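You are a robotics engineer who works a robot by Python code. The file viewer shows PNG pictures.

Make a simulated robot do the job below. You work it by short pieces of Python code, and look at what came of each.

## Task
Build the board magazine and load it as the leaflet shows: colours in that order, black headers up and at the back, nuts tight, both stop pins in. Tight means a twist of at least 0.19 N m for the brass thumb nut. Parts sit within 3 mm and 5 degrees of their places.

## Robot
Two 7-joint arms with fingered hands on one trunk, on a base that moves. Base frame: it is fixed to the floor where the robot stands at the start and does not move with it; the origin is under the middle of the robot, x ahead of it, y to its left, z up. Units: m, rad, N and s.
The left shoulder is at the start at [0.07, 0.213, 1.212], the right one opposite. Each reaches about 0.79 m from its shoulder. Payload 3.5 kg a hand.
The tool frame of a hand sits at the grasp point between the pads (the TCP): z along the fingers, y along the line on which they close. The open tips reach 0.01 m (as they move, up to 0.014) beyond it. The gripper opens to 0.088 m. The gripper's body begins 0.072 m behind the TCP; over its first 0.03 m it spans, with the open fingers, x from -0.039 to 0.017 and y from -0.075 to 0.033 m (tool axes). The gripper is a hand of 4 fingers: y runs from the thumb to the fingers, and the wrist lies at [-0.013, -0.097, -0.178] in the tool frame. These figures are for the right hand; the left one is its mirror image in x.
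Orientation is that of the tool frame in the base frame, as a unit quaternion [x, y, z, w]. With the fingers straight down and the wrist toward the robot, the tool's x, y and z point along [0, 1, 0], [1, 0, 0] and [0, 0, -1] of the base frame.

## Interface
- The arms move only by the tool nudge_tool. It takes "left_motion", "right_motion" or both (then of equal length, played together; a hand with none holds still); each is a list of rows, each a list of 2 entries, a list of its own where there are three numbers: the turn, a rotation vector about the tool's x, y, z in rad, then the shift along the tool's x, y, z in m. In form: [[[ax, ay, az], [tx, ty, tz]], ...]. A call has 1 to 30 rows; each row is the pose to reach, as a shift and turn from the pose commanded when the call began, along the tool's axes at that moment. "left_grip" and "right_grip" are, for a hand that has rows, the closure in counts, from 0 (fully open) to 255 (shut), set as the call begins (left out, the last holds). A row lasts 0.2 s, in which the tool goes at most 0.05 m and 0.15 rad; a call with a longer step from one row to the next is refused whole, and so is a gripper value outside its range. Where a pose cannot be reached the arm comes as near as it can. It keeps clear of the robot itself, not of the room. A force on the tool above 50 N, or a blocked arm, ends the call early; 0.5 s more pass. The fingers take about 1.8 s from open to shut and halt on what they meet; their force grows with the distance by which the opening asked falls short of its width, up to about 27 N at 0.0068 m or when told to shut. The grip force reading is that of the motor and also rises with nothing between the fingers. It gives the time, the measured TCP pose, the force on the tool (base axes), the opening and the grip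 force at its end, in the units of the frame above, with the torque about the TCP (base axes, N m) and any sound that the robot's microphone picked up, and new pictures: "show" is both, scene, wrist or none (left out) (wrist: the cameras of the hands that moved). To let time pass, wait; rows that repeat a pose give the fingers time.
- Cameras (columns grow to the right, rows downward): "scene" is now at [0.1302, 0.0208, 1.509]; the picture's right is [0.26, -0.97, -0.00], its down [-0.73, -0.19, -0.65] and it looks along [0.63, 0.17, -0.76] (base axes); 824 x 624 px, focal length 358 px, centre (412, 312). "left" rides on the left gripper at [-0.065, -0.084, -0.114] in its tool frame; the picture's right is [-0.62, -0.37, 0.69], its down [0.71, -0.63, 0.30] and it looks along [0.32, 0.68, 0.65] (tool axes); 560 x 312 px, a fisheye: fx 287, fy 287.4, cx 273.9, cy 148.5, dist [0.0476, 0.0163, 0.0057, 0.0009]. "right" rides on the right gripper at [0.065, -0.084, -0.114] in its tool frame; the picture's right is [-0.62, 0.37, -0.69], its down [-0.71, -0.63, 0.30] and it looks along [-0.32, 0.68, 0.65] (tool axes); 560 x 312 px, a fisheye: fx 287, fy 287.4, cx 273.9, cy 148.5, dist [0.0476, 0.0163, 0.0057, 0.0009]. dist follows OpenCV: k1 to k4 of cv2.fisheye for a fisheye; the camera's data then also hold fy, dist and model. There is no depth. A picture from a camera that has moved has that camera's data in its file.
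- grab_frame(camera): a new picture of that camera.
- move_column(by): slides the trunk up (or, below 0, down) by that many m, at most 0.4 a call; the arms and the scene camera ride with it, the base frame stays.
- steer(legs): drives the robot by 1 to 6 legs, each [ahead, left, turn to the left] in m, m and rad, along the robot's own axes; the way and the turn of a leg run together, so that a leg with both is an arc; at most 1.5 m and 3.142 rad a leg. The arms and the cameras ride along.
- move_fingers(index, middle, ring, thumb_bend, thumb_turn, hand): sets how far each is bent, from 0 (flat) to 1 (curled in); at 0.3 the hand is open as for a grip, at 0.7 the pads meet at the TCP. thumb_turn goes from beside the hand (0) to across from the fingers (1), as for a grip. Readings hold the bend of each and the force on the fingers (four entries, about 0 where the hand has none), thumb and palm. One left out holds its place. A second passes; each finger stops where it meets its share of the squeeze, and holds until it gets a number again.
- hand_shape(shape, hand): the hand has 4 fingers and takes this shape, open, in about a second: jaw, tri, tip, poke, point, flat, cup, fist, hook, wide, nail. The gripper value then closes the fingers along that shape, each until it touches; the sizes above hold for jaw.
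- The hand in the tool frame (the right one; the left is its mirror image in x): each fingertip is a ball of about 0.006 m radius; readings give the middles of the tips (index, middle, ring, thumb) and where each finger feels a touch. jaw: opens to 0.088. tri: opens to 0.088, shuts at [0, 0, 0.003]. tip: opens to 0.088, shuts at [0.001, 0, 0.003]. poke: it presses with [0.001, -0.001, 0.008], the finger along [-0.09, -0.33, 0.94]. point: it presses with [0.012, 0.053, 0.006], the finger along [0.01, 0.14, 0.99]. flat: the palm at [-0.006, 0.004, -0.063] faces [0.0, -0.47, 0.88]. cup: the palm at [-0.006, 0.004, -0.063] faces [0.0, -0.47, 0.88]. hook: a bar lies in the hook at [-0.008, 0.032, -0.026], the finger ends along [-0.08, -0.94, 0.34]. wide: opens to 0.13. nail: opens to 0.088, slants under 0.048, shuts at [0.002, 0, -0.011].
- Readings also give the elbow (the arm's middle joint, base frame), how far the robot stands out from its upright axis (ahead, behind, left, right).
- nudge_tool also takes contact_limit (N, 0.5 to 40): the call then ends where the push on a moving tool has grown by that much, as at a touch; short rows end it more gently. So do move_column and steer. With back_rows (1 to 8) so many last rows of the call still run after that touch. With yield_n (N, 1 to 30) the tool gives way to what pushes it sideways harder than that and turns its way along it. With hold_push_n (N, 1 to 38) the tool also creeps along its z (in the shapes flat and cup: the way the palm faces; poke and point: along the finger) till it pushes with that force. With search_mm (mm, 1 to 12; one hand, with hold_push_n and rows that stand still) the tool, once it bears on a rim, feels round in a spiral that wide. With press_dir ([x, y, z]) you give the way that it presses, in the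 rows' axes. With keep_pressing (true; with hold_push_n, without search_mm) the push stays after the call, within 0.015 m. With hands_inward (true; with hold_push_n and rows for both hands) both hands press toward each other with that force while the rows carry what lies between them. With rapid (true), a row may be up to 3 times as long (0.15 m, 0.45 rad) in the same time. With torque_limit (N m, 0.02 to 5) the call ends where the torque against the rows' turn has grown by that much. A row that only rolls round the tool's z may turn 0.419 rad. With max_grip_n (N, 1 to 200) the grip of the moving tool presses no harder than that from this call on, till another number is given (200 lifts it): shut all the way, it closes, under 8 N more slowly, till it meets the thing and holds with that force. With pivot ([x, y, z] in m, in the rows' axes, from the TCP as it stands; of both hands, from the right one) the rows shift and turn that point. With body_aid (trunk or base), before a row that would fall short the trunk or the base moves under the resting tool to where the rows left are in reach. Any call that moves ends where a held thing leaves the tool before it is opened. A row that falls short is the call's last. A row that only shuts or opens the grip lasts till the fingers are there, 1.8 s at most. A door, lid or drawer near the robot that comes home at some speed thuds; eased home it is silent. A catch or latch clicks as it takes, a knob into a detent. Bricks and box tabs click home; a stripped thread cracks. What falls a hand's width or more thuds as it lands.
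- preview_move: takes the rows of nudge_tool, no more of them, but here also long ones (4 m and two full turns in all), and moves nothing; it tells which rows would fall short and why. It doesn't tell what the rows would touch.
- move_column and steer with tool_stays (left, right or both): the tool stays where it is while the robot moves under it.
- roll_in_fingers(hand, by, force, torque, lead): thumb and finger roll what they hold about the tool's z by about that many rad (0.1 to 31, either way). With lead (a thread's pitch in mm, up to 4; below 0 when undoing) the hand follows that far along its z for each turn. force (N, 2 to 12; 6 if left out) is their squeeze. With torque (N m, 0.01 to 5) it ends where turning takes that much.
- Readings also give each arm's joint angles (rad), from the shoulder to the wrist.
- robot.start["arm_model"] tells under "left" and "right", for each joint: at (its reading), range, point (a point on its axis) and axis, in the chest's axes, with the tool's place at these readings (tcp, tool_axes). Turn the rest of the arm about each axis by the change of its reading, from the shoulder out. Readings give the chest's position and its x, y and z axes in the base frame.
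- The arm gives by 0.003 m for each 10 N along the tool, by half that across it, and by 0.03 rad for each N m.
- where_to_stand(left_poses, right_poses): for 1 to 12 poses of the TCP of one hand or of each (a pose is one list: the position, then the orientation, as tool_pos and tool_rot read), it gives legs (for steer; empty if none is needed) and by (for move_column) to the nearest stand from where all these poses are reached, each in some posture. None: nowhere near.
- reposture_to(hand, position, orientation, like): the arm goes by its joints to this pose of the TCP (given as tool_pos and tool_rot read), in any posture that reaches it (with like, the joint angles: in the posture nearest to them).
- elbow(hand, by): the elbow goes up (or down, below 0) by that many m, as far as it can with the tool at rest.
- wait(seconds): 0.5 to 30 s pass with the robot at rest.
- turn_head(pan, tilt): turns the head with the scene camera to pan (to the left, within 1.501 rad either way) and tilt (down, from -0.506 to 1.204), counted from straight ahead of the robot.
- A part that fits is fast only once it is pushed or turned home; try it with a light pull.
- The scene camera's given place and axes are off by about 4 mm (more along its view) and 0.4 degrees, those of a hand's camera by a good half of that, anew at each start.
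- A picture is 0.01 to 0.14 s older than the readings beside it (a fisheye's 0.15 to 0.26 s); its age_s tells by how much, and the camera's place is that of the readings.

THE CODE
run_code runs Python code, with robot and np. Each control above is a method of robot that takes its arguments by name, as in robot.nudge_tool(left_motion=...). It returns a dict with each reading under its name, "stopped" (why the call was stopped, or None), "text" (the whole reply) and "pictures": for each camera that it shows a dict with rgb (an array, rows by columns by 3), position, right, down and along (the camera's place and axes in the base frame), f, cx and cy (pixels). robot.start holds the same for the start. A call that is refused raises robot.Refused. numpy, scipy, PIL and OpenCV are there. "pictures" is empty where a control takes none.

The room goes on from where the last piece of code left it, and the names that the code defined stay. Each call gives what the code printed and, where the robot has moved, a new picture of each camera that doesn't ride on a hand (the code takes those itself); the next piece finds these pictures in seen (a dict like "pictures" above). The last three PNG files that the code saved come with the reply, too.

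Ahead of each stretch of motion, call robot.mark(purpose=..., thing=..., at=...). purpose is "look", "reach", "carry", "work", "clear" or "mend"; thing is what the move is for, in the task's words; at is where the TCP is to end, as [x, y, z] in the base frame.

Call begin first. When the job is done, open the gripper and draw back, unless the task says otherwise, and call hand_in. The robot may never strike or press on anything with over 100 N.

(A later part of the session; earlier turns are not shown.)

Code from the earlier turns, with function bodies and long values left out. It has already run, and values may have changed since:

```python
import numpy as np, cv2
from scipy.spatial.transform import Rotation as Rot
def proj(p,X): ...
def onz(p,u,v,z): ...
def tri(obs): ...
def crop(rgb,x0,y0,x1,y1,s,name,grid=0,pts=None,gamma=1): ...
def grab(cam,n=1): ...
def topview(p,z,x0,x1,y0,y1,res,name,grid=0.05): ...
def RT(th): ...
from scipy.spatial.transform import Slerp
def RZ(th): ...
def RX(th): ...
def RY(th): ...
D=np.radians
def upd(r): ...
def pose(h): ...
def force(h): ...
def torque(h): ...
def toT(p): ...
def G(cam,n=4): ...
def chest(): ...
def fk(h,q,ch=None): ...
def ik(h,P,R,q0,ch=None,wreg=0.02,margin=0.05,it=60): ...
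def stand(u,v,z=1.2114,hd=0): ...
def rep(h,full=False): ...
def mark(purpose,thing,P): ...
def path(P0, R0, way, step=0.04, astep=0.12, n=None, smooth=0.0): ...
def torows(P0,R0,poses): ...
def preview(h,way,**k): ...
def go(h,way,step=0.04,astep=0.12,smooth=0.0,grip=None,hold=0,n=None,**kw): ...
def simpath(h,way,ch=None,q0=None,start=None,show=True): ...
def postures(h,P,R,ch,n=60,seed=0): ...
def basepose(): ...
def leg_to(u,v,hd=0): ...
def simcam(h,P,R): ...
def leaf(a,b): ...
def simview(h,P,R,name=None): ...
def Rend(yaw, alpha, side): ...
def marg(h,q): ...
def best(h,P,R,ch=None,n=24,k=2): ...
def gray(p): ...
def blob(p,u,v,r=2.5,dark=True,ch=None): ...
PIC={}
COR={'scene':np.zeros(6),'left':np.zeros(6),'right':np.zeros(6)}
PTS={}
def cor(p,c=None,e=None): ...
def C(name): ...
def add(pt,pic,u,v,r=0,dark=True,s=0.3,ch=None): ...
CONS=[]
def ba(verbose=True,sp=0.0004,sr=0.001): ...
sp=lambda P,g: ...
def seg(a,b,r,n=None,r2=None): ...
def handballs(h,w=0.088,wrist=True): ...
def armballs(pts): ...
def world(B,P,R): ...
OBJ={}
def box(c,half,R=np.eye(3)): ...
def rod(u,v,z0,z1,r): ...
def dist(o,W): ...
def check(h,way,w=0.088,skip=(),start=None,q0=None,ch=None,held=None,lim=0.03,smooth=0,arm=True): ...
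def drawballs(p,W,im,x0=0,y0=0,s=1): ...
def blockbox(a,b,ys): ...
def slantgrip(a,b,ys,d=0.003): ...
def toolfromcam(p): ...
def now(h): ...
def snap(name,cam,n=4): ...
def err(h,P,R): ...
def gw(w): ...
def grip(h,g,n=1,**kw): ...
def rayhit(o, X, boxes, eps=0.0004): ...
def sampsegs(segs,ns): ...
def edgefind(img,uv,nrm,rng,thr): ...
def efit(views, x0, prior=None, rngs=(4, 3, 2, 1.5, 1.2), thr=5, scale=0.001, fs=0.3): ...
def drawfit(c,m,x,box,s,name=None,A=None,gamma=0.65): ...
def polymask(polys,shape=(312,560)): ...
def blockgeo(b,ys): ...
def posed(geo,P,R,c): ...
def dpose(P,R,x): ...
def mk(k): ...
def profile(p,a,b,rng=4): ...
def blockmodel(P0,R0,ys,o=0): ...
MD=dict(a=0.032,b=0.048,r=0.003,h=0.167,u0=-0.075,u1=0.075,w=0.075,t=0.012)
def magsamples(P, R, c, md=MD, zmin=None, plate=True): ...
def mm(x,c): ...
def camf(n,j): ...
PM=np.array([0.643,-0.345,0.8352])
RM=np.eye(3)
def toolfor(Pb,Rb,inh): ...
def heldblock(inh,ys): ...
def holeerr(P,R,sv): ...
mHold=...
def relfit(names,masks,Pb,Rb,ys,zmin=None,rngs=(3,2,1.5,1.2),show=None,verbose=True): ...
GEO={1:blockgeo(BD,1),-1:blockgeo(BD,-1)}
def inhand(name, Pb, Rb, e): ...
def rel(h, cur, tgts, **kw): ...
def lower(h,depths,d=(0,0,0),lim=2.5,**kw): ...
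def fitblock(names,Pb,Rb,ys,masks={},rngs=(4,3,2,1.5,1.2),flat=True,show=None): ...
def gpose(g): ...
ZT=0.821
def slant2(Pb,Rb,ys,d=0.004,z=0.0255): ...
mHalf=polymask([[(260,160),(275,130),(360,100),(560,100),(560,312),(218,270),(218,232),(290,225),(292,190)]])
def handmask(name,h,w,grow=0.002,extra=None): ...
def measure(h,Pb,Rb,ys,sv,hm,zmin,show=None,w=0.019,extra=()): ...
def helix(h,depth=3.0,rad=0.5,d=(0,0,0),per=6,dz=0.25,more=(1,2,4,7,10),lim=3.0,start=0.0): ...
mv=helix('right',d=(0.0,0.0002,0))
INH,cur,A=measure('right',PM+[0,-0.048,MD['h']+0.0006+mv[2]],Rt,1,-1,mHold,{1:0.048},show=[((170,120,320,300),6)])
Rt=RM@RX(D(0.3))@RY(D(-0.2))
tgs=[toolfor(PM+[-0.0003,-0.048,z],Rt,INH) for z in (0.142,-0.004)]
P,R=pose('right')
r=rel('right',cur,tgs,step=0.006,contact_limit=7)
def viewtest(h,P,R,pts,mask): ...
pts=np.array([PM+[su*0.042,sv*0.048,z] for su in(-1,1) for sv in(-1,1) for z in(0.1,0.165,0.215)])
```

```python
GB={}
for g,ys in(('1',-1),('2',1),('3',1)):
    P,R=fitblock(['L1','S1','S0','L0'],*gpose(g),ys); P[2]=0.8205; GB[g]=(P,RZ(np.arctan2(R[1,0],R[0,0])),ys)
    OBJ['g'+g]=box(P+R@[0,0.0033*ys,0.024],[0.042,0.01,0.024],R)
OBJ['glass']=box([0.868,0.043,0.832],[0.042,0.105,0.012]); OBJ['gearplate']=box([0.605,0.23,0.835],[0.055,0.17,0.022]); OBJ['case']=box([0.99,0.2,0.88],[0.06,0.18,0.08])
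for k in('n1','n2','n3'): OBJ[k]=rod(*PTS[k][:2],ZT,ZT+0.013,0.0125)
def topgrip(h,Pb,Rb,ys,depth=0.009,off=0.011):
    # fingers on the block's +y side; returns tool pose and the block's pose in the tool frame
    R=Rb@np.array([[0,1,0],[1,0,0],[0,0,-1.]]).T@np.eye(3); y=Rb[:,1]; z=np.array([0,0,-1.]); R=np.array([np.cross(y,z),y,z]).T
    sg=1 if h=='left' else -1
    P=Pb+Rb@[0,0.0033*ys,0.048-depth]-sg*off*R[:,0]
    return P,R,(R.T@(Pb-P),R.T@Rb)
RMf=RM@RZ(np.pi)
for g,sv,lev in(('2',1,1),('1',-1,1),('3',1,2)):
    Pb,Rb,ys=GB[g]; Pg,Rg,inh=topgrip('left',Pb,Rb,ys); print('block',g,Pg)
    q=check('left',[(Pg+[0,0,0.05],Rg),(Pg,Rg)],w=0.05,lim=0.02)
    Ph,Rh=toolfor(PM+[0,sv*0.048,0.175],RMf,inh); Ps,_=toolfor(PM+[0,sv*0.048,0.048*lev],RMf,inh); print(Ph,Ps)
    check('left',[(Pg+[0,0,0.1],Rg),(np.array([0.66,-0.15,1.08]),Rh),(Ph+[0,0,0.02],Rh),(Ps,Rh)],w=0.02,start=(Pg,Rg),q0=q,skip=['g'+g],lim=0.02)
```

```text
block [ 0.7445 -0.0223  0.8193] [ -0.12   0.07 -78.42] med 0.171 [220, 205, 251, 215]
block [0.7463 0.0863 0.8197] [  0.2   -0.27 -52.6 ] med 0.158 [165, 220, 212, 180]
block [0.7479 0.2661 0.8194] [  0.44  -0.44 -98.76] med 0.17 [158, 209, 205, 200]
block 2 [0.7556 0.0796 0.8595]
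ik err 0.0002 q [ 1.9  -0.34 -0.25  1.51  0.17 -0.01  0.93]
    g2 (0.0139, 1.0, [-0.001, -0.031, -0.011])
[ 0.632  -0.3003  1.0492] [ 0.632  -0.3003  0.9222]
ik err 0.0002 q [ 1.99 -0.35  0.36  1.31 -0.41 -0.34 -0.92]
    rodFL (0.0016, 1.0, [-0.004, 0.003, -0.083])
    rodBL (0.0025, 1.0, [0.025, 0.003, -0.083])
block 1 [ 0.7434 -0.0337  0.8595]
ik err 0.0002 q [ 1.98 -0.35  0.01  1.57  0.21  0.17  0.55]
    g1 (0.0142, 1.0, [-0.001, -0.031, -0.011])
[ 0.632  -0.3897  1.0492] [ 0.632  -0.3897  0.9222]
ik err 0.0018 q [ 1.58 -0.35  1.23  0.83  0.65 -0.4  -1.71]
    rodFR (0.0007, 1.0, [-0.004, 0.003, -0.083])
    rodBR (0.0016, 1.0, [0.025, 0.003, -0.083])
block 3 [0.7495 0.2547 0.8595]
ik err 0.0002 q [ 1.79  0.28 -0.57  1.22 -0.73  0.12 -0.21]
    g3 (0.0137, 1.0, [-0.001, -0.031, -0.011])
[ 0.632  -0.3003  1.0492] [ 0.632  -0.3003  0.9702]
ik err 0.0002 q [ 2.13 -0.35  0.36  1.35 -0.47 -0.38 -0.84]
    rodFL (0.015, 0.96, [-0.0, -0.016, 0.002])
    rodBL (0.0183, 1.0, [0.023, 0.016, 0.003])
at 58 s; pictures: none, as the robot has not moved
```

```python
def go2(ways,grips={},step=0.035,astep=0.12,smooth=0.8,hold=0,**kw):
    st={h:pose(h) for h in ways}
    n=max(len(path(*st[h],ways[h],step,astep)) for h in ways)
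    ps={h:path(*st[h],ways[h],step,astep,n,smooth) for h in ways}; ps={h:p+[p[-1]]*hold for h,p in ps.items()}; N=n+hold; i=0
    while i<N:
        k=int(np.ceil((N-i)/np.ceil((N-i)/30))); a={h+'_motion':torows(*st[h],ps[h][i:i+k]) for h in ways}
        a.update({h+'_grip':int(g) for h,g in grips.items()})
        r=upd(robot.nudge_tool(**a,**kw))
        if r['stopped']: print('STOPPED',r['stopped']); break
        i+=k; st={h:ps[h][i-1] for h in ways}
    return r
P,R=now('right'); now('left')
PARK=(np.array([0.58,-0.54,1.05]),Rend(D(-8),D(45),1))
wr=[(P+[-0.05,0,0.025],Rend(D(0),D(45),1)),(np.array([0.555,-0.46,0.96]),Rend(D(-5),D(42),1)),PARK]
check('right',wr,w=0.046,smooth=0.8); t=preview('right',wr).split('\n')[0]; print(t); assert t.startswith('every')
Pb,Rb,ys=GB['2']; Pg,Rg,inh=topgrip('left',Pb,Rb,ys)
wl=[(Pg+[0,0,0.045],Rg)]
check('left',wl,w=0.06); t=preview('left',wl).split('\n')[0]; print(t); assert t.startswith('every')
mark('clear','guide block',PARK[0])
r=grip('right',gw(0.046))
mark('reach','guide block',Pg)
r=go2(dict(right=wr,left=wl),dict(left=gw(0.05)),hold=1); rep('right'); rep('left'); err('left',*wl[-1])
snap('L21','left',6); snap('R21','right',6); snap('S21','scene',4)
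crop(PIC['L21']['rgb'],0,0,560,312,2,'a.png'); crop(PIC['R21']['rgb'],0,0,560,312,2,'b.png')
```

```text
ik err 0.0002 q [ 2.92  0.7  -0.86  2.1  -0.78 -0.38 -2.44]
    colR (0.0092, 0.03, [0.0, -0.029, -0.005])
    rodFR (0.0132, 0.03, [0.0, -0.029, 0.002])
    base (0.0159, 0.03, [0.005, 0.029, 0.003])
    table (0.0291, 0.03, [0.005, 0.029, 0.003])
    colL (0.0296, 0.03, [-0.009, 0.04, -0.029])
every row is in reach
ik err 0.0001 q [ 2.04 -0.35 -0.24  1.59  0.13 -0.05  0.91]
every row is in reach
right P [ 0.5823 -0.5381  1.0492] z [ 0.698 -0.093 -0.711] y [0.133 0.991 0.001] F [-0.1  0.5 -0.1] T [-0.   -0.03  0.01] w 0.0445 gf 0.1
   q [2.704, 0.564, -0.935, 2.08, -1.093, -0.321, -2.37] elbow [ 0.349 -0.541  1.418] chest [ 0.1683 -0.1508  1.2102] stopped None t 63.1
left P [0.7535 0.0795 0.9071] z [-0.002  0.004 -1.   ] y [0.797 0.604 0.001] F [-0.9  0.8 -0.5] T [ 0.02 -0.01 -0.02] w 0.0495 gf 0.0
   q [2.086, -0.188, -0.021, 1.614, 0.354, -0.005, 0.75] elbow [0.506 0.007 1.324] chest [ 0.1683 -0.1508  1.2102] stopped None t 63.1
err mm [-2.1 -0.1  2.6] deg [ 0.23  0.12 -0.23]
at 63 s; pictures: scene, a.png, b.png
```

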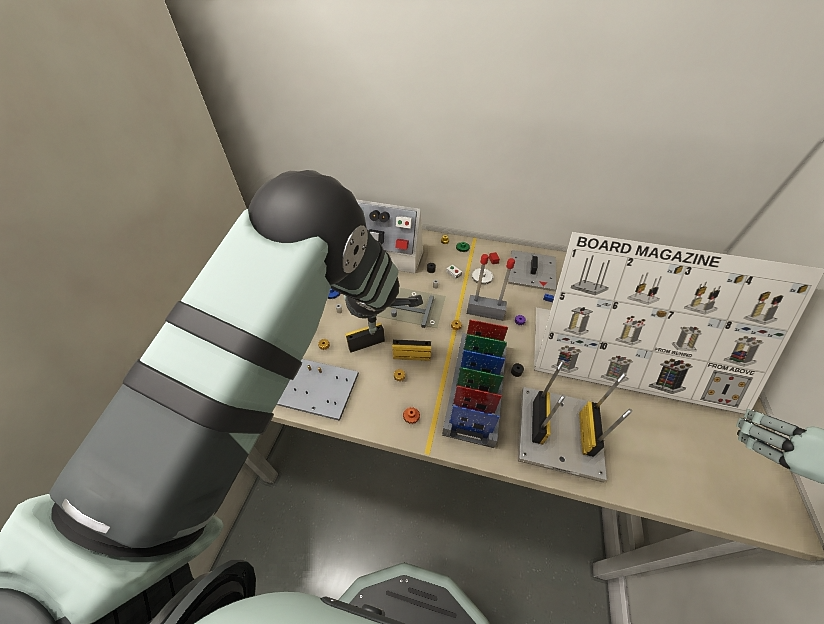

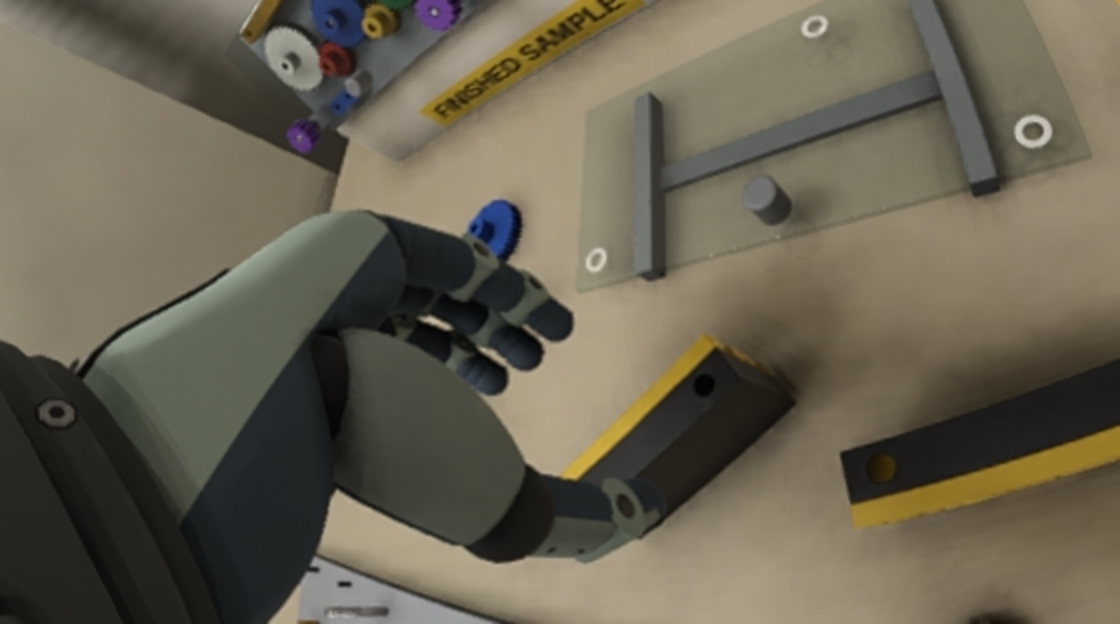

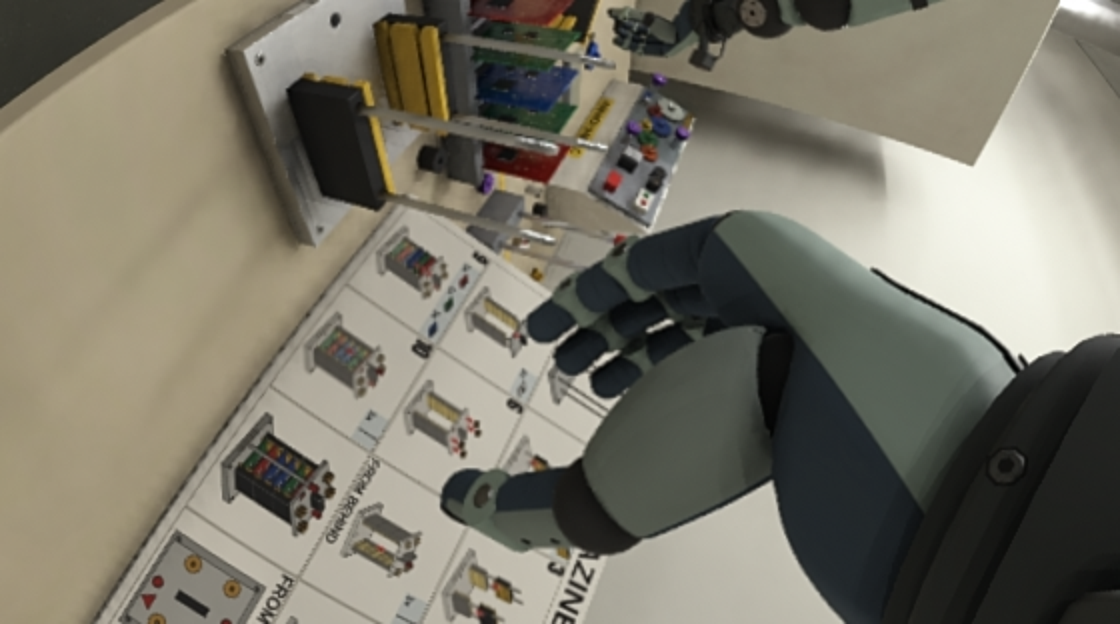

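```python
add('g2b','L21',352,192.3,r=7); add('g1a','L21',440.5,234,s=0.5); add('ring1','L21',516,65.3,s=0.4); add('ring2','L21',297.8,129.8,s=0.4)
add('hF','R21',167.7,9.7,r=5); add('sFR','R21',129.8,29.6,s=0.5); add('sBR','R21',160,115,s=0.6)
for q,d in dict(R13=dict(hF=(83.2,50),sFR=(13.4,78.6),sBR=(71,192)),R5=dict(hB=(51.3,198.5),sFL=(54,55),sBL=(100.5,162)),R11=dict(hF=(158.7,212),hB=(192,299.8),sFL=(240.5,108.5))).items():
    for k,uv in d.items(): add(k,q,*uv,s=0.5)
CONS.append(lambda P:[(P['hF'][2]-P['hB'][2])/0.0003,(P['sFL'][2]-P['sBR'][2])/0.0003,(P['sFR'][2]-P['sBL'][2])/0.0003,(P['sFR'][2]-P['sFL'][2])/0.0003])
COR0={k:v.copy() for k,v in COR.items()}
ba(verbose=['g','h','s','n','f'],sp=0.0008,sr=0.0015)
def mirror(m):
    o=np.zeros_like(m); o[:,:549]=m[:,548::-1]; o[:,:10]=o[:,10:11]; return o
mHalfL=mirror(mHalf); mHalfL=cv2.dilate(mHalfL,np.ones((7,7),np.uint8))
P2,R2_=fitblock(['L21'],*GB['2'],dict(L21=mHalfL),rngs=(6,4,3,2,1.5,1.2),show=((260,150,420,290),7))
```

```text
scene [2.5 3.2 5.2] [ 0.1   0.37 -0.13]
left [ 0.7 -1.8 -0.5] [0.01 0.07 0.06]
right [ 0.3  0.5 -2.5] [ 0.04  0.   -0.12]
  L0 [ 0.  -0.   0.5] [-0.03 -0.03  0.01]
  L1 [-0.2  0.6 -0.6] [0.05 0.06 0.01]
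  L21 [ 0.8 -0.4  0.1] [-0.01 -0.03 -0.02]
  R0 [ 0.1 -0.3  0.2] [-0.05 -0.01  0.  ]
  R1 [ 0.   0.1 -0.2] [-0.   -0.01  0.05]
  R11 [0.1 0.7 0. ] [ 0.02  0.03 -0.01]
  R13 [-0.2 -0.7 -0.2] [-0.03  0.   -0.  ]
  R2 [-1.2  0.2 -0.3] [-0.01  0.05  0.04]
  R21 [ 0.3 -0.3 -0.3] [-0.01  0.   -0.04]
  R3 [1.5 0.1 1.3] [ 0.06 -0.06 -0.07]
  R5 [-1.   0.2 -0.2] [0.   0.03 0.06]
  S0 [-0.2 -0.   0.2] [-0.02  0.   -0.02]
  S1 [ 0.2  0.1 -0.3] [ 0.   -0.01  0.02]
  S2 [-0.1 -0.1 -0. ] [ 0.  0. -0.]
g1a [0.737  0.0084 0.8695] {'S0': 0.1, 'L0': 0.1, 'S1': 0.0, 'L1': 0.1, 'R1': 0.2, 'S2': 0.1, 'L21': 0.1}
g1b [ 0.7496 -0.0544  0.8695] {'S0': 0.3, 'L0': 0.1, 'S1': 0.1, 'L1': 0.2, 'R1': 0.2, 'R0': 0.0, 'S2': 0.1}
g2a [0.7258 0.111  0.8695] {'S0': 0.2, 'L0': 0.1, 'S1': 0.1, 'L1': 0.0, 'S2': 0.1}
g2b [0.7646 0.0602 0.8696] {'S0': 0.1, 'L0': 0.2, 'S1': 0.1, 'L1': 0.1, 'R1': 0.0, 'S2': 0.3, 'L21': 0.1}
g3a [0.7512 0.2965 0.8695] {'S0': 0.0, 'S1': 0.1, 'L1': 0.2}
g3b [0.7419 0.2332 0.8695] {'S0': 0.1, 'S1': 0.2, 'L1': 0.2, 'L0': 0.2}
n1 [ 0.8477 -0.1062  0.8365] {'S0': 0.2, 'L0': 0.1, 'R0': 0.1, 'R1': 0.1}
n2 [ 0.6801 -0.0113  0.8365] {'S0': 0.1, 'L0': 0.1, 'S1': 0.1, 'L1': 0.2, 'R1': 0.1, 'S2': 0.1}
n3 [0.7155 0.1781 0.8365] {'S0': 0.1, 'L0': 0.1, 'S1': 0.1, 'L1': 0.2, 'S2': 0.0}
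sp [0.8267 0.1856 0.8413] {'S0': 0.1, 'L0': 0.1, 'S1': 0.1, 'L1': 0.1}
g4a [ 0.6674 -0.4829  0.8695] {'S0': 0.1, 'S1': 0.1, 'R2': 0.1, 'S2': 0.2, 'R3': 0.1}
g4b [ 0.7298 -0.4969  0.8695] {'S0': 0.1, 'S1': 0.2, 'R2': 0.0, 'S2': 0.2}
g5a [ 0.6137 -0.5963  0.8695] {'S0': 0.1, 'S1': 0.3, 'S2': 0.3}
g5b [ 0.6003 -0.659   0.8695] {'S0': 0.1, 'S1': 0.3, 'S2': 0.4}
hF [ 0.5825 -0.3446  0.8373] {'S0': 0.2, 'S1': 0.6, 'R0': 0.3, 'S2': 0.6, 'R21': 0.3, 'R13': 0.3, 'R11': 0.2}
sFL [ 0.5743 -0.2792  0.8382] {'S0': 0.2, 'S1': 0.1, 'L0': 0.1, 'R0': 0.2, 'S2': 0.2, 'R5': 0.7, 'R11': 0.3}
sBL [ 0.7041 -0.279   0.8384] {'S0': 0.0, 'S1': 0.2, 'L0': 0.2, 'R0': 0.1, 'R1': 0.2, 'S2': 0.0, 'R5': 0.3}
sFR [ 0.5745 -0.4112  0.8384] {'S0': 0.1, 'S1': 0.5, 'R0': 0.1, 'S2': 0.1, 'R21': 0.5, 'R13': 0.7}
hB [ 0.6929 -0.3447  0.8375] {'R2': 0.3, 'R0': 0.1, 'S1': 0.7, 'R3': 0.6, 'R5': 0.3, 'R11': 0.4}
sBR [ 0.7045 -0.4109  0.8381] {'R2': 0.5, 'R0': 0.2, 'S1': 0.4, 'R3': 0.5, 'R21': 0.5, 'R13': 0.3}
fBR [ 0.6741 -0.3932  0.8382] {'R2': 0.3, 'S1': 0.0, 'S0': 0.3, 'R0': 0.5, 'R3': 0.1}
fFR [ 0.611  -0.3934  0.8374] {'R3': 0.0, 'S1': 0.3, 'S0': 0.4, 'R0': 0.4}
fBL [ 0.6738 -0.2968  0.8382] {'R3': 0.3, 'S1': 0.5, 'S0': 0.3, 'R0': 0.2, 'R1': 0.5}
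block [0.7445 0.085  0.8241] [  0.38   0.39 -52.51] med 0.103 [133]
at 63 s; pictures: a.png
```

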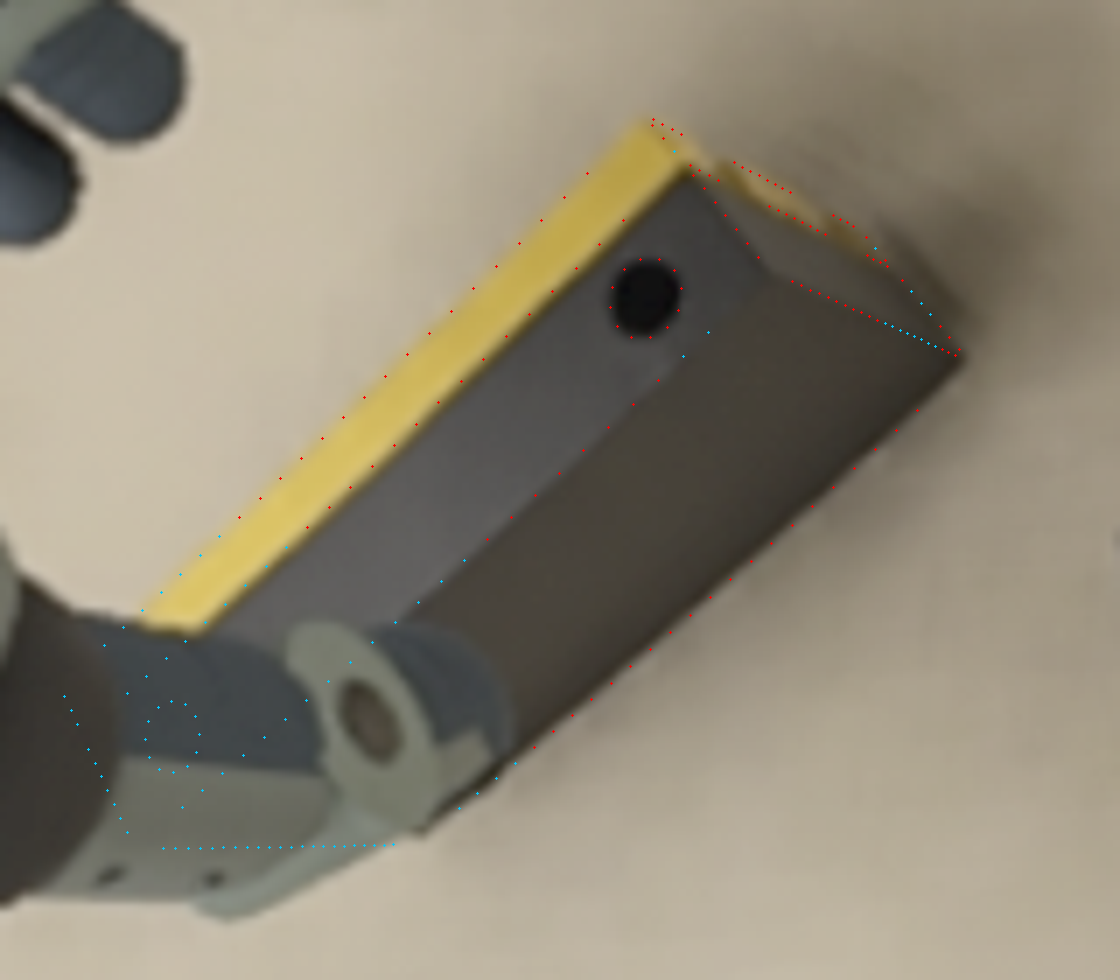

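```python
PM=np.array([0.6425,-0.3448,0.8370]); ZB=PM[2]; ZT=0.822
OBJ['base']=box([PM[0]-0.003,PM[1],ZB-0.0075],[0.075,0.075,0.0075])
for n,su,sv in(('FL',-1,1),('FR',-1,-1),('BL',1,1),('BR',1,-1)): OBJ['rod'+n]=rod(PM[0]+su*0.032,PM[1]+sv*0.048,ZB,ZB+0.1652,0.003)
Pb,Rb=np.array([0.745,0.0853,ZT]),RZ(D(-52.6)); Pg,Rg,inh=topgrip('left',Pb,Rb,1); print(Pg)
r=go('left',[(Pg,Rg)],step=0.016,hold=1); now('left'); err('left',Pg,Rg)
r=grip('left',255); rep('left'); print(r['left_finger forces'],r['left_touch'])
snap('L22','left',6)
crop(PIC['L22']['rgb'],160,100,440,312,5,'a.png',grid=20,gamma=0.7)
Ph,Rh=toolfor(PM+[0,0.048,0.1652+0.009],RMf,inh)
P,R=pose('left'); sl=Slerp([0,1],Rot.from_matrix([R,Rh]))
way=[(P+[0,0,0.06],R),(np.array([0.69,-0.06,1.04]),sl(0.45).as_matrix()),(Ph+[0.005,0.04,0.025],sl(0.95).as_matrix()),(Ph,Rh)]
OBJ.pop('g2'); check('left',way,w=0.02,held=heldblock(inh,1),smooth=0.8,skip=['table']); print(preview('left',way+[(Ph-[0,0,0.127],Rh)]).split('\n')[0])
```

```text
[0.7543 0.0786 0.861 ]
err mm [ 1.8  0.7 -1.4] deg [-0.15 -0.13  0.25]
left P [0.7562 0.0763 0.8594] z [-0.002 -0.006 -1.   ] y [ 0.793  0.609 -0.005] F [ 0.2 -0.2  0. ] T [-0.02 -0.02  0.  ] w 0.0146 gf 27.0
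   q [1.941, -0.187, -0.026, 1.517, 0.372, 0.031, 0.777] elbow [0.518 0.008 1.287] chest [ 0.1686 -0.1507  1.2102] stopped None t 66.1
[11.9, 3.4, 2.1, 0.0, 16.9, 0.1] [[-0.0054, 0.0077, 0.0039], [0.009, 0.0072, 0.002], [0.0226, 0.0069, -0.0002], [-0.0013, -0.0123, 0.0024]]
ik err 0.0003 q [ 2.32 -0.35  0.34  1.36 -0.62 -0.48 -0.67]
    rodFL (0.0075, 1.0, [-0.023, -0.0, 0.03])
    rodBL (0.0075, 1.0, [0.045, -0.0, 0.03])
every row is in reach
at 66 s; pictures: scene, a.png
```

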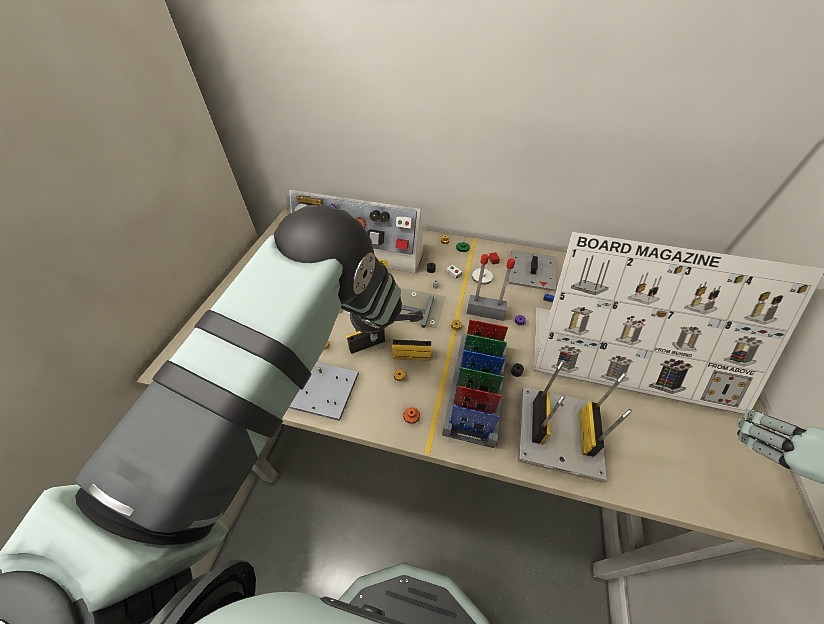

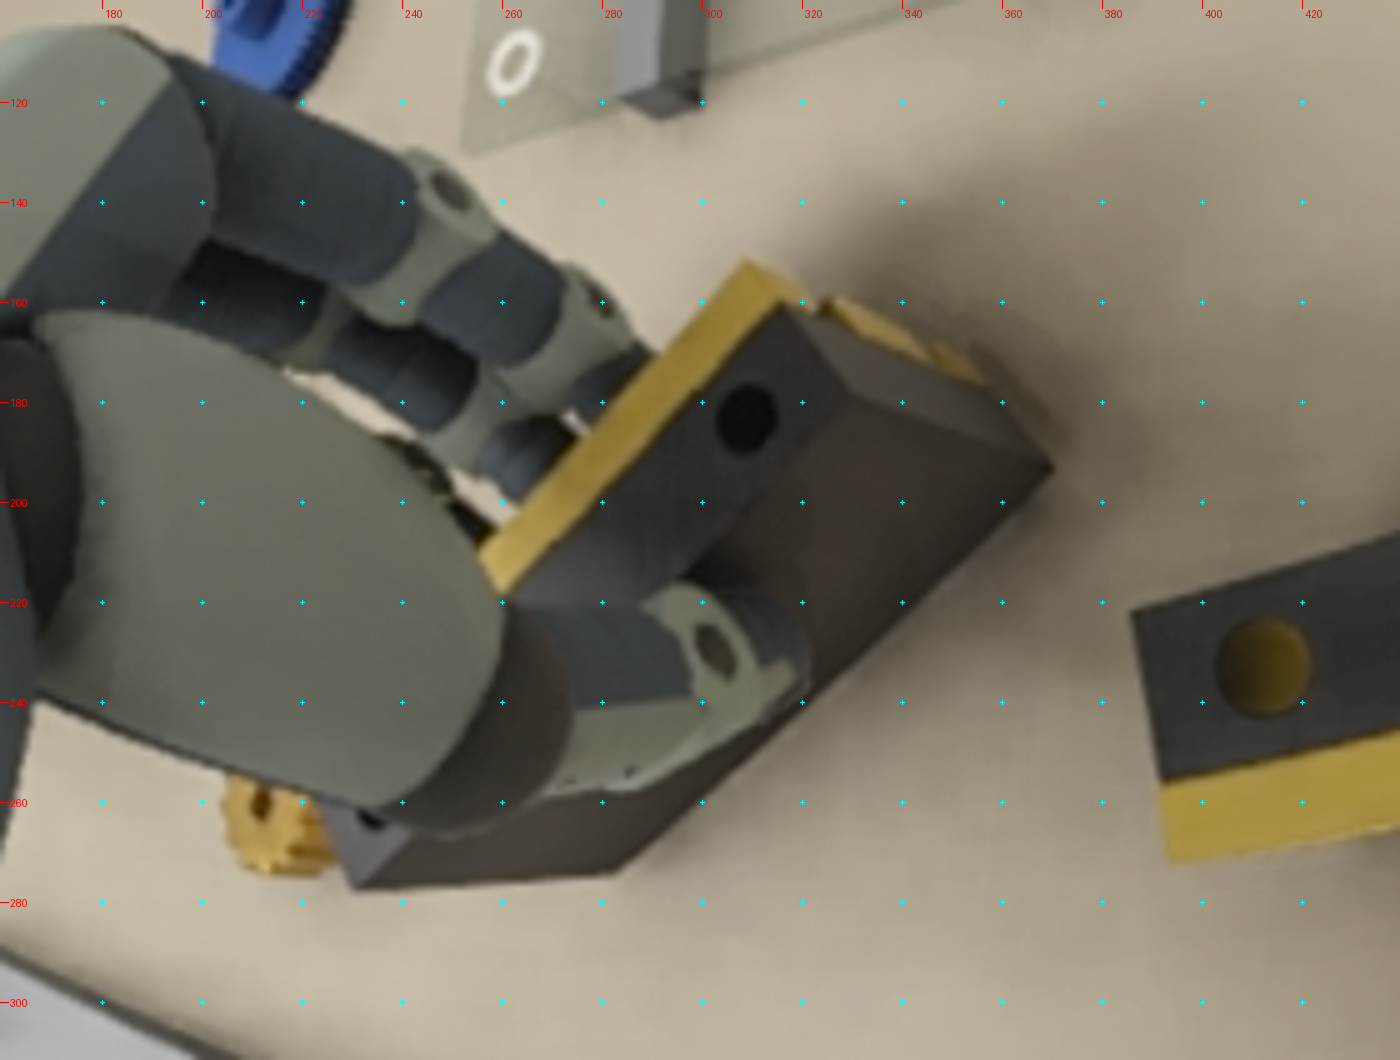

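```python
mTopL=polymask([[(0,160),(100,150),(170,100),(200,106),(250,126),(280,150),(292,168),(254,206),(262,217),(292,213),(315,215),(325,228),(324,240),(290,261),(262,264),(250,270),(230,265),(160,242),(140,312),(0,312)]])
Pq,Rq=fitblock(['L22'],Pb,Rb,1,dict(L22=mTopL),rngs=(8,6,4,3,2,1.5,1.2),flat=False)
P,R=PIC['L22']['tool']; inh=(R.T@(Pq-P),R.T@Rq); print(inh[0])
Ph,Rh=toolfor(PM+[0,0.048,0.1652+0.009],RMf,inh); way[-2:]=[(Ph+[0.005,0.04,0.025],way[-2][1]),(Ph,Rh)]
mark('carry','guide block',Ph-[0,0,0.126])
r=go('left',way,step=0.035,smooth=0.8,hold=3); rep('left'); print(r['left_mean force'],r['left_finger forces'])
snap('L23','left',6); snap('R23','right',6); snap('S23','scene',6); err('left',Ph,Rh)
P,R=PIC['L23']['tool']; Pb,Rb=P+R@inh[0],R@inh[1]
mR=cv2.dilate(mHalf,np.ones((5,5),np.uint8))
A1,A2,x,cs=relfit(['L23','R23','S23'],dict(L23=mTopL,R23=mR|handmask('R23','left',0.02),S23=handmask('S23','left',0.02)),Pb,Rb,1,zmin={1:0.048,-1:0.048},show=[((180,40,560,312),4),((100,0,400,150),5),((500,300,670,490),6)]); holeerr(A1[0],A1[1]@RZ(np.pi),1); holeerr(A2[0],A2[1]@RZ(np.pi),1)
```

```text
block [0.7427 0.0802 0.8273] [ -1.67  -1.74 -51.92] med 0.128 [97]
[ 0.0089 -0.0097  0.032 ]
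left P [ 0.6315 -0.3048  1.0426] z [ 0.026 -0.033 -0.999] y [-0.009 -0.999  0.033] F [ 0.5 -0.3 -0.2] T [ 0.01  0.07 -0.02] w 0.0105 gf 26.8
   q [2.295, -0.255, 0.503, 1.435, -0.405, -0.456, -0.848] elbow [ 0.463 -0.029  1.381] chest [ 0.169  -0.1523  1.209 ] stopped None t 71.2
[0.35, -0.36, -0.35] [19.2, 8.1, 3.9, 0.0, 28.0, 0.0]
err mm [-0.8 -1.8  0.8] deg [-0.43 -0.01  0.01]
med 0.158 n [252, 96, 309, 85, 318, 91] cam err [ 0.1  0.2  1.   0.6  0.2 -2.8 -2.8  0.8  2.2 -5.1 -1.7 -4.2  0.9  2.1 -0.4 -2.7  1.  -0.1] sd [0.1  0.14 0.2  4.08 2.63 2.01]
  hole -1 [-0.57 -1.52  8.7 ]  hole 1 [-0.61  0.46 10.01]  euler [ 3.83 -1.17  1.77]
  hole -1 [ 0.04 -3.25  7.14]  hole 1 [-0.02 -0.81  8.42]  euler [ 2.23 -1.14  2.18]
at 71 s; pictures: scene, a.png, b.png, c.png
```

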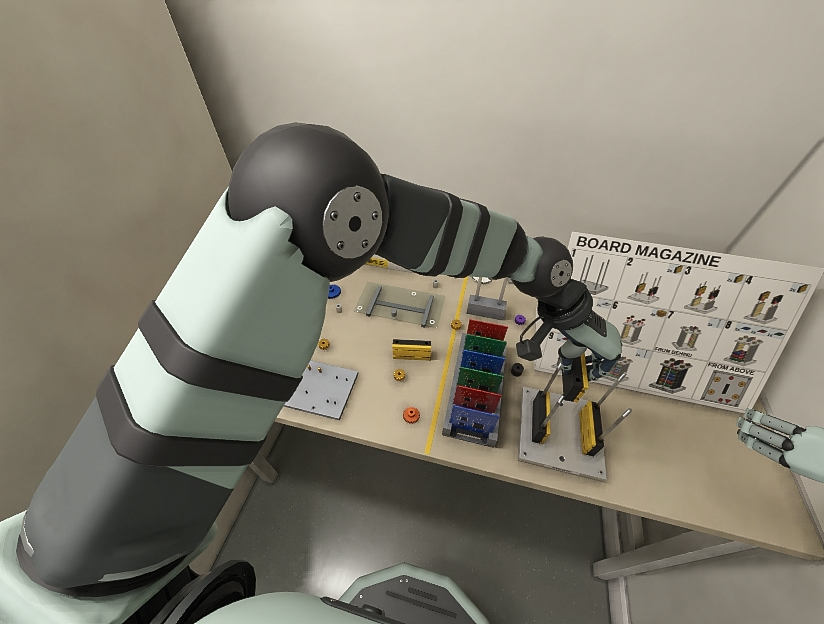

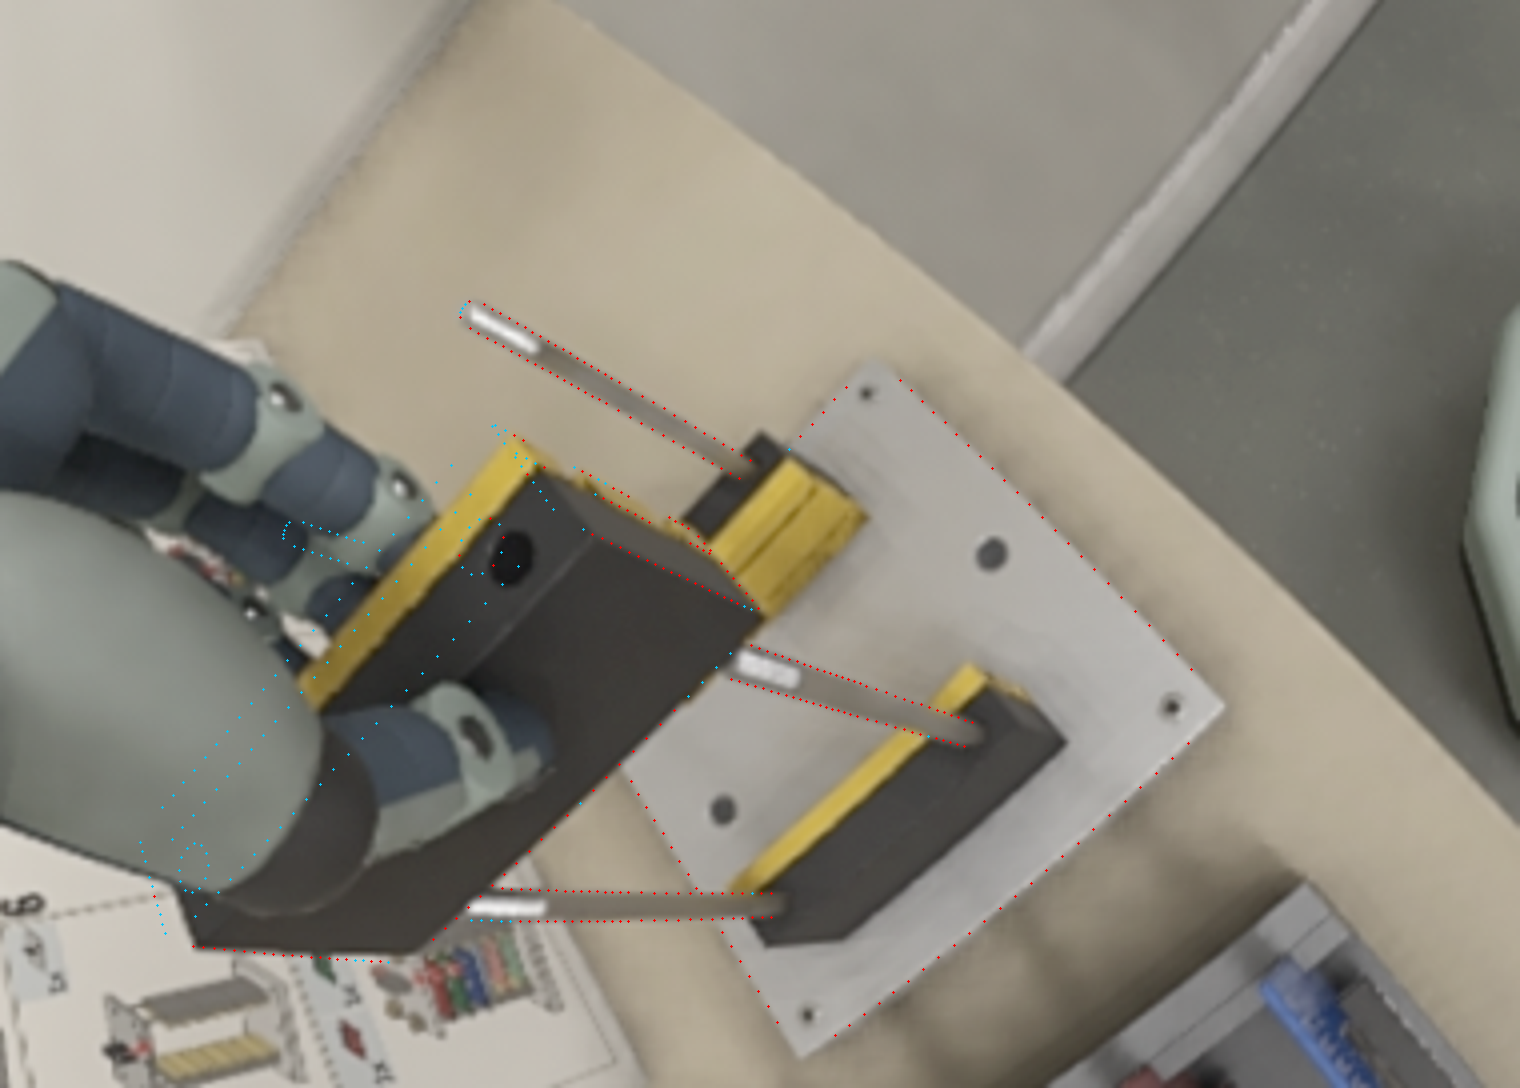

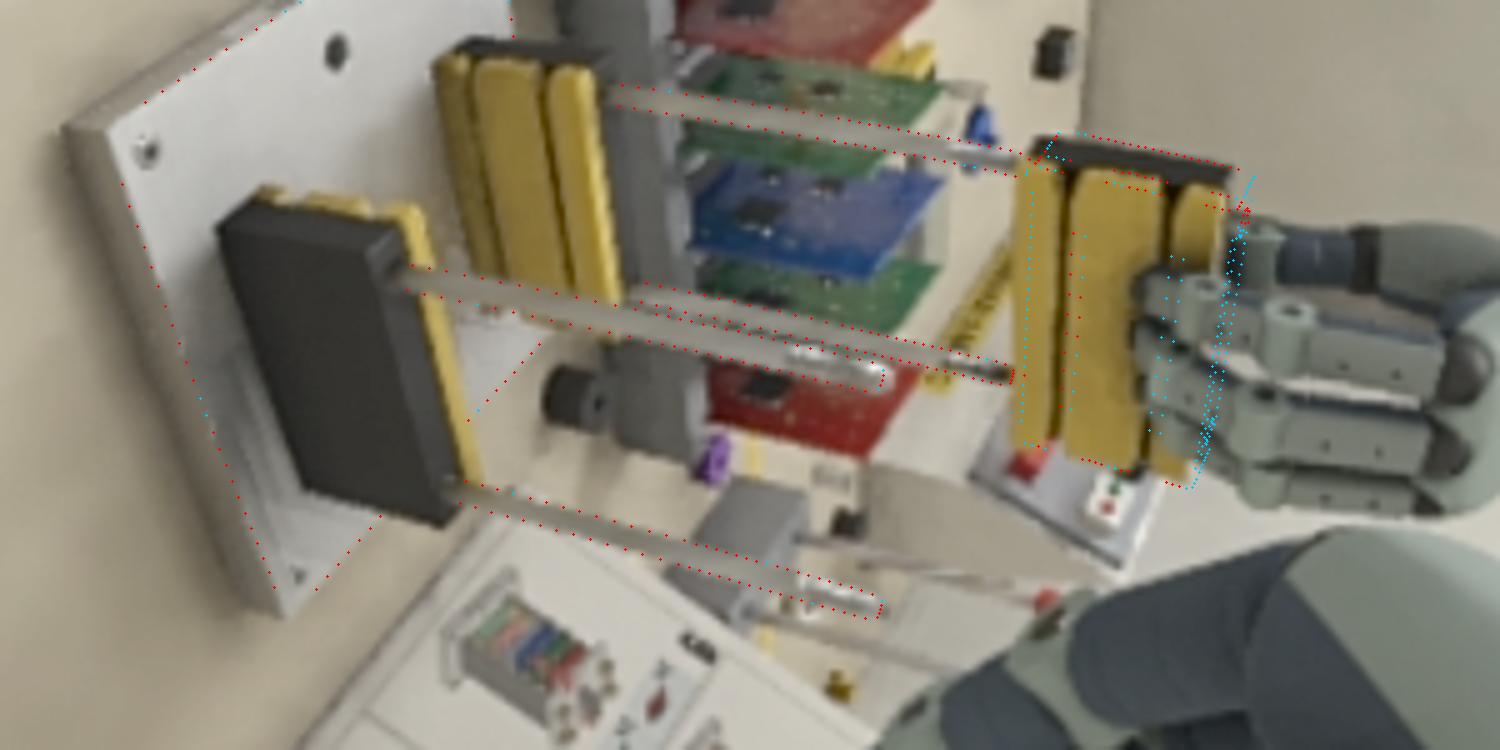

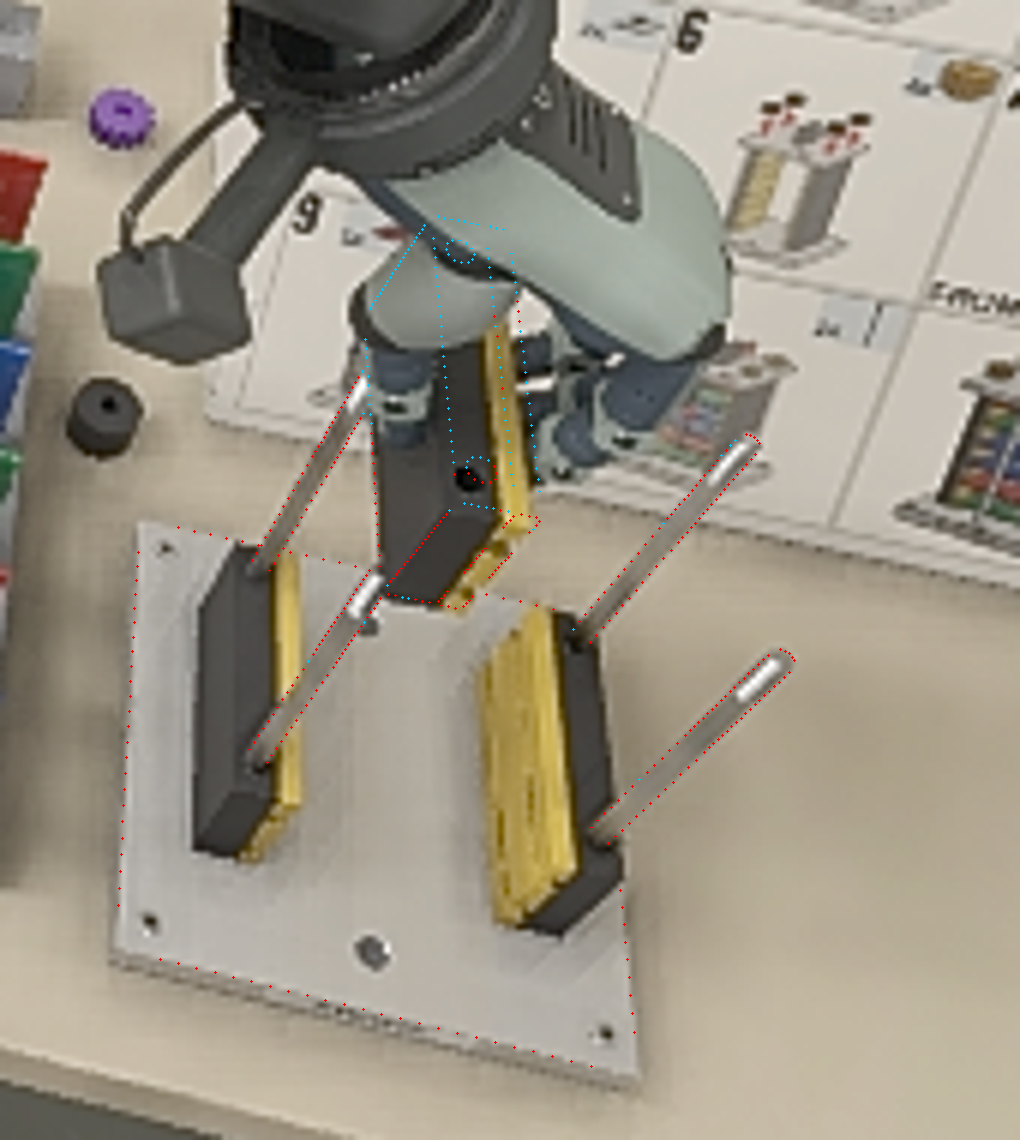

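```python
def score(c,m,x,mask):
    X,T,vis=m(x,c); uv=proj(c,X); t=proj(c,X+T*1e-4)-uv; t/=np.linalg.norm(t,axis=1)[:,None]+1e-12; n=np.c_[-t[:,1],t[:,0]]
    H,W=c['rgb'].shape[:2]; vis=vis&(uv[:,0]>3)&(uv[:,0]<W-4)&(uv[:,1]>3)&(uv[:,1]<H-4)
    if mask is not None: vis&=mask[np.clip(uv[:,1].round().astype(int),0,H-1),np.clip(uv[:,0].round().astype(int),0,W-1)]==0
    if not vis.any(): return 0
    off,ok,mag=edgefind(c['rgb'].astype(float),uv[vis],n[vis],1.2,4)
    return float((ok*np.exp(-(off/0.5)**2)*np.clip(mag/12,0,1)).sum())
def multifit(cs,masks,model,n=12,sd=(0.003,0.003,0.003,0.04,0.03,0.03),rngs=(6,4,3,2,1.5),seed=0,prior=None):
    rs=np.random.RandomState(seed); out=[]
    for k in range(n):
        x0=rs.randn(len(sd))*np.array(sd)*(k>0)
        try: x,info=efit([(c,model,m,1) for c,m in zip(cs,masks)],x0,prior=prior or (lambda x:x/np.array(sd)/2),rngs=rngs)
        except Exception as e: continue
        out.append((sum(score(c,model,x,m) for c,m in zip(cs,masks)),x))
    out.sort(key=lambda a:-a[0]); print('scores',[round(o[0]) for o in out]); return out[0][1]
def relfit2(names,masks,Pb,Rb,model,boxes,zmin=None,show=None,n=10,magf=None,sd=(0.003,0.003,0.003,0.04,0.03,0.03)):
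    # model(P,R,c)->X,T,vis of the held thing; all pictures are tied to the magazine
    nn=len(names); magf=magf or (lambda c: magsamples(PM,RM,c,zmin=zmin))
    cams=[(lambda x,j=j,q=q: cor(PIC[q],COR[PIC[q]['cam']],x[6+6*j:12+6*j])) for j,q in enumerate(names)]
    def mag(x,c):
        X,T,V=magf(c); P,R=dpose(Pb,Rb,x)
        return X,T,V&~rayhit(R.T@(c['position']-P),(X-P)@R,boxes,-0.001)
    bm=lambda x,c: model(*dpose(Pb,Rb,x),c)
    pr=lambda x:np.r_[x[:6]/[.005,.005,.005,.05,.05,.05],(x[6:].reshape(-1,6)/[.001,.001,.001,.002,.002,.002]).ravel()]
    x=np.zeros(6+6*nn)
    x,info=efit([(cams[j],mag,masks.get(q),1) for j,q in enumerate(names)],x,prior=pr,rngs=(5,3,2,1.5))
    x[:6]=multifit([c(x) for c in cams],[masks.get(q) for q in names],bm,n=n,sd=sd)
    views=[]
    for j,q in enumerate(names): views+=[(cams[j],mag,masks.get(q),1),(cams[j],bm,masks.get(q),1)]
    x,info=efit(views,x,prior=pr,rngs=(2,1.5,1.2))
    print('med',round(info['med'],3),'n',info['n'],'cam err',(x[6:]*1000).round(1),'sd',(info['sd'][:6]*1000).round(2))
    if show:
        for j,(q,(bx,s)) in enumerate(zip(names,show)):
            c=cams[j](x); both=lambda x,c:tuple(np.concatenate([a,b]) for a,b in zip(mag(x,c),bm(x,c)))
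            k=len(mag(x,c)[0]); drawfit(c,both,x,bx,s,'abc'[j]+'.png',(np.r_[info['A'][2*j][0],k+info['A'][2*j+1][0]],))
    return dpose(Pb,Rb,x),x,[c(x) for c in cams]
def bmod(ys): return (lambda P,R,c: posed(GEO[ys],P,R,c)),GEO[ys][2]
inh0=topgrip('left',np.zeros(3),np.eye(3),1)[2]
P,R=PIC['L23']['tool']; Pb,Rb=P+R@inh0[0],R@inh0[1]
SHOW3=[((200,100,460,312),5),((240,0,400,130),7),((530,330,640,440),8)]
A,x,cs=relfit2(['L23','R23','S23'],dict(L23=mTopL,R23=mR|handmask('R23','left',0.02),S23=handmask('S23','left',0.02)),Pb,Rb,*bmod(1),zmin={1:0.048,-1:0.048},show=SHOW3); holeerr(A[0],A[1]@RZ(np.pi),1)
INH,cur=inhand('L23',*A,x[6:12]); print(INH[0],inh0[0])
```

```text
scores [290, 290, 290, 290, 290, 290, 287, 156, 130, 85]
med 0.137 n [250, 156, 300, 138, 309, 118] cam err [-0.3  0.9 -0.1 -2.2 -1.4 -2.9 -3.3 -0.1 -3.2  4.8 -8.3 -4.2 -0.2  1.  -1.7 -2.  -0.7  1.4] sd [0.08 0.09 0.16 1.8  1.49 1.48]
  hole -1 [ 1.13 -5.41  1.15]  hole 1 [ 1.   -2.75  4.11]  euler [-1.69 -2.65  2.38]
[ 0.0109 -0.0076  0.0394] [ 0.011  -0.0033  0.039 ]
at 71 s; pictures: a.png, b.png, c.png
```

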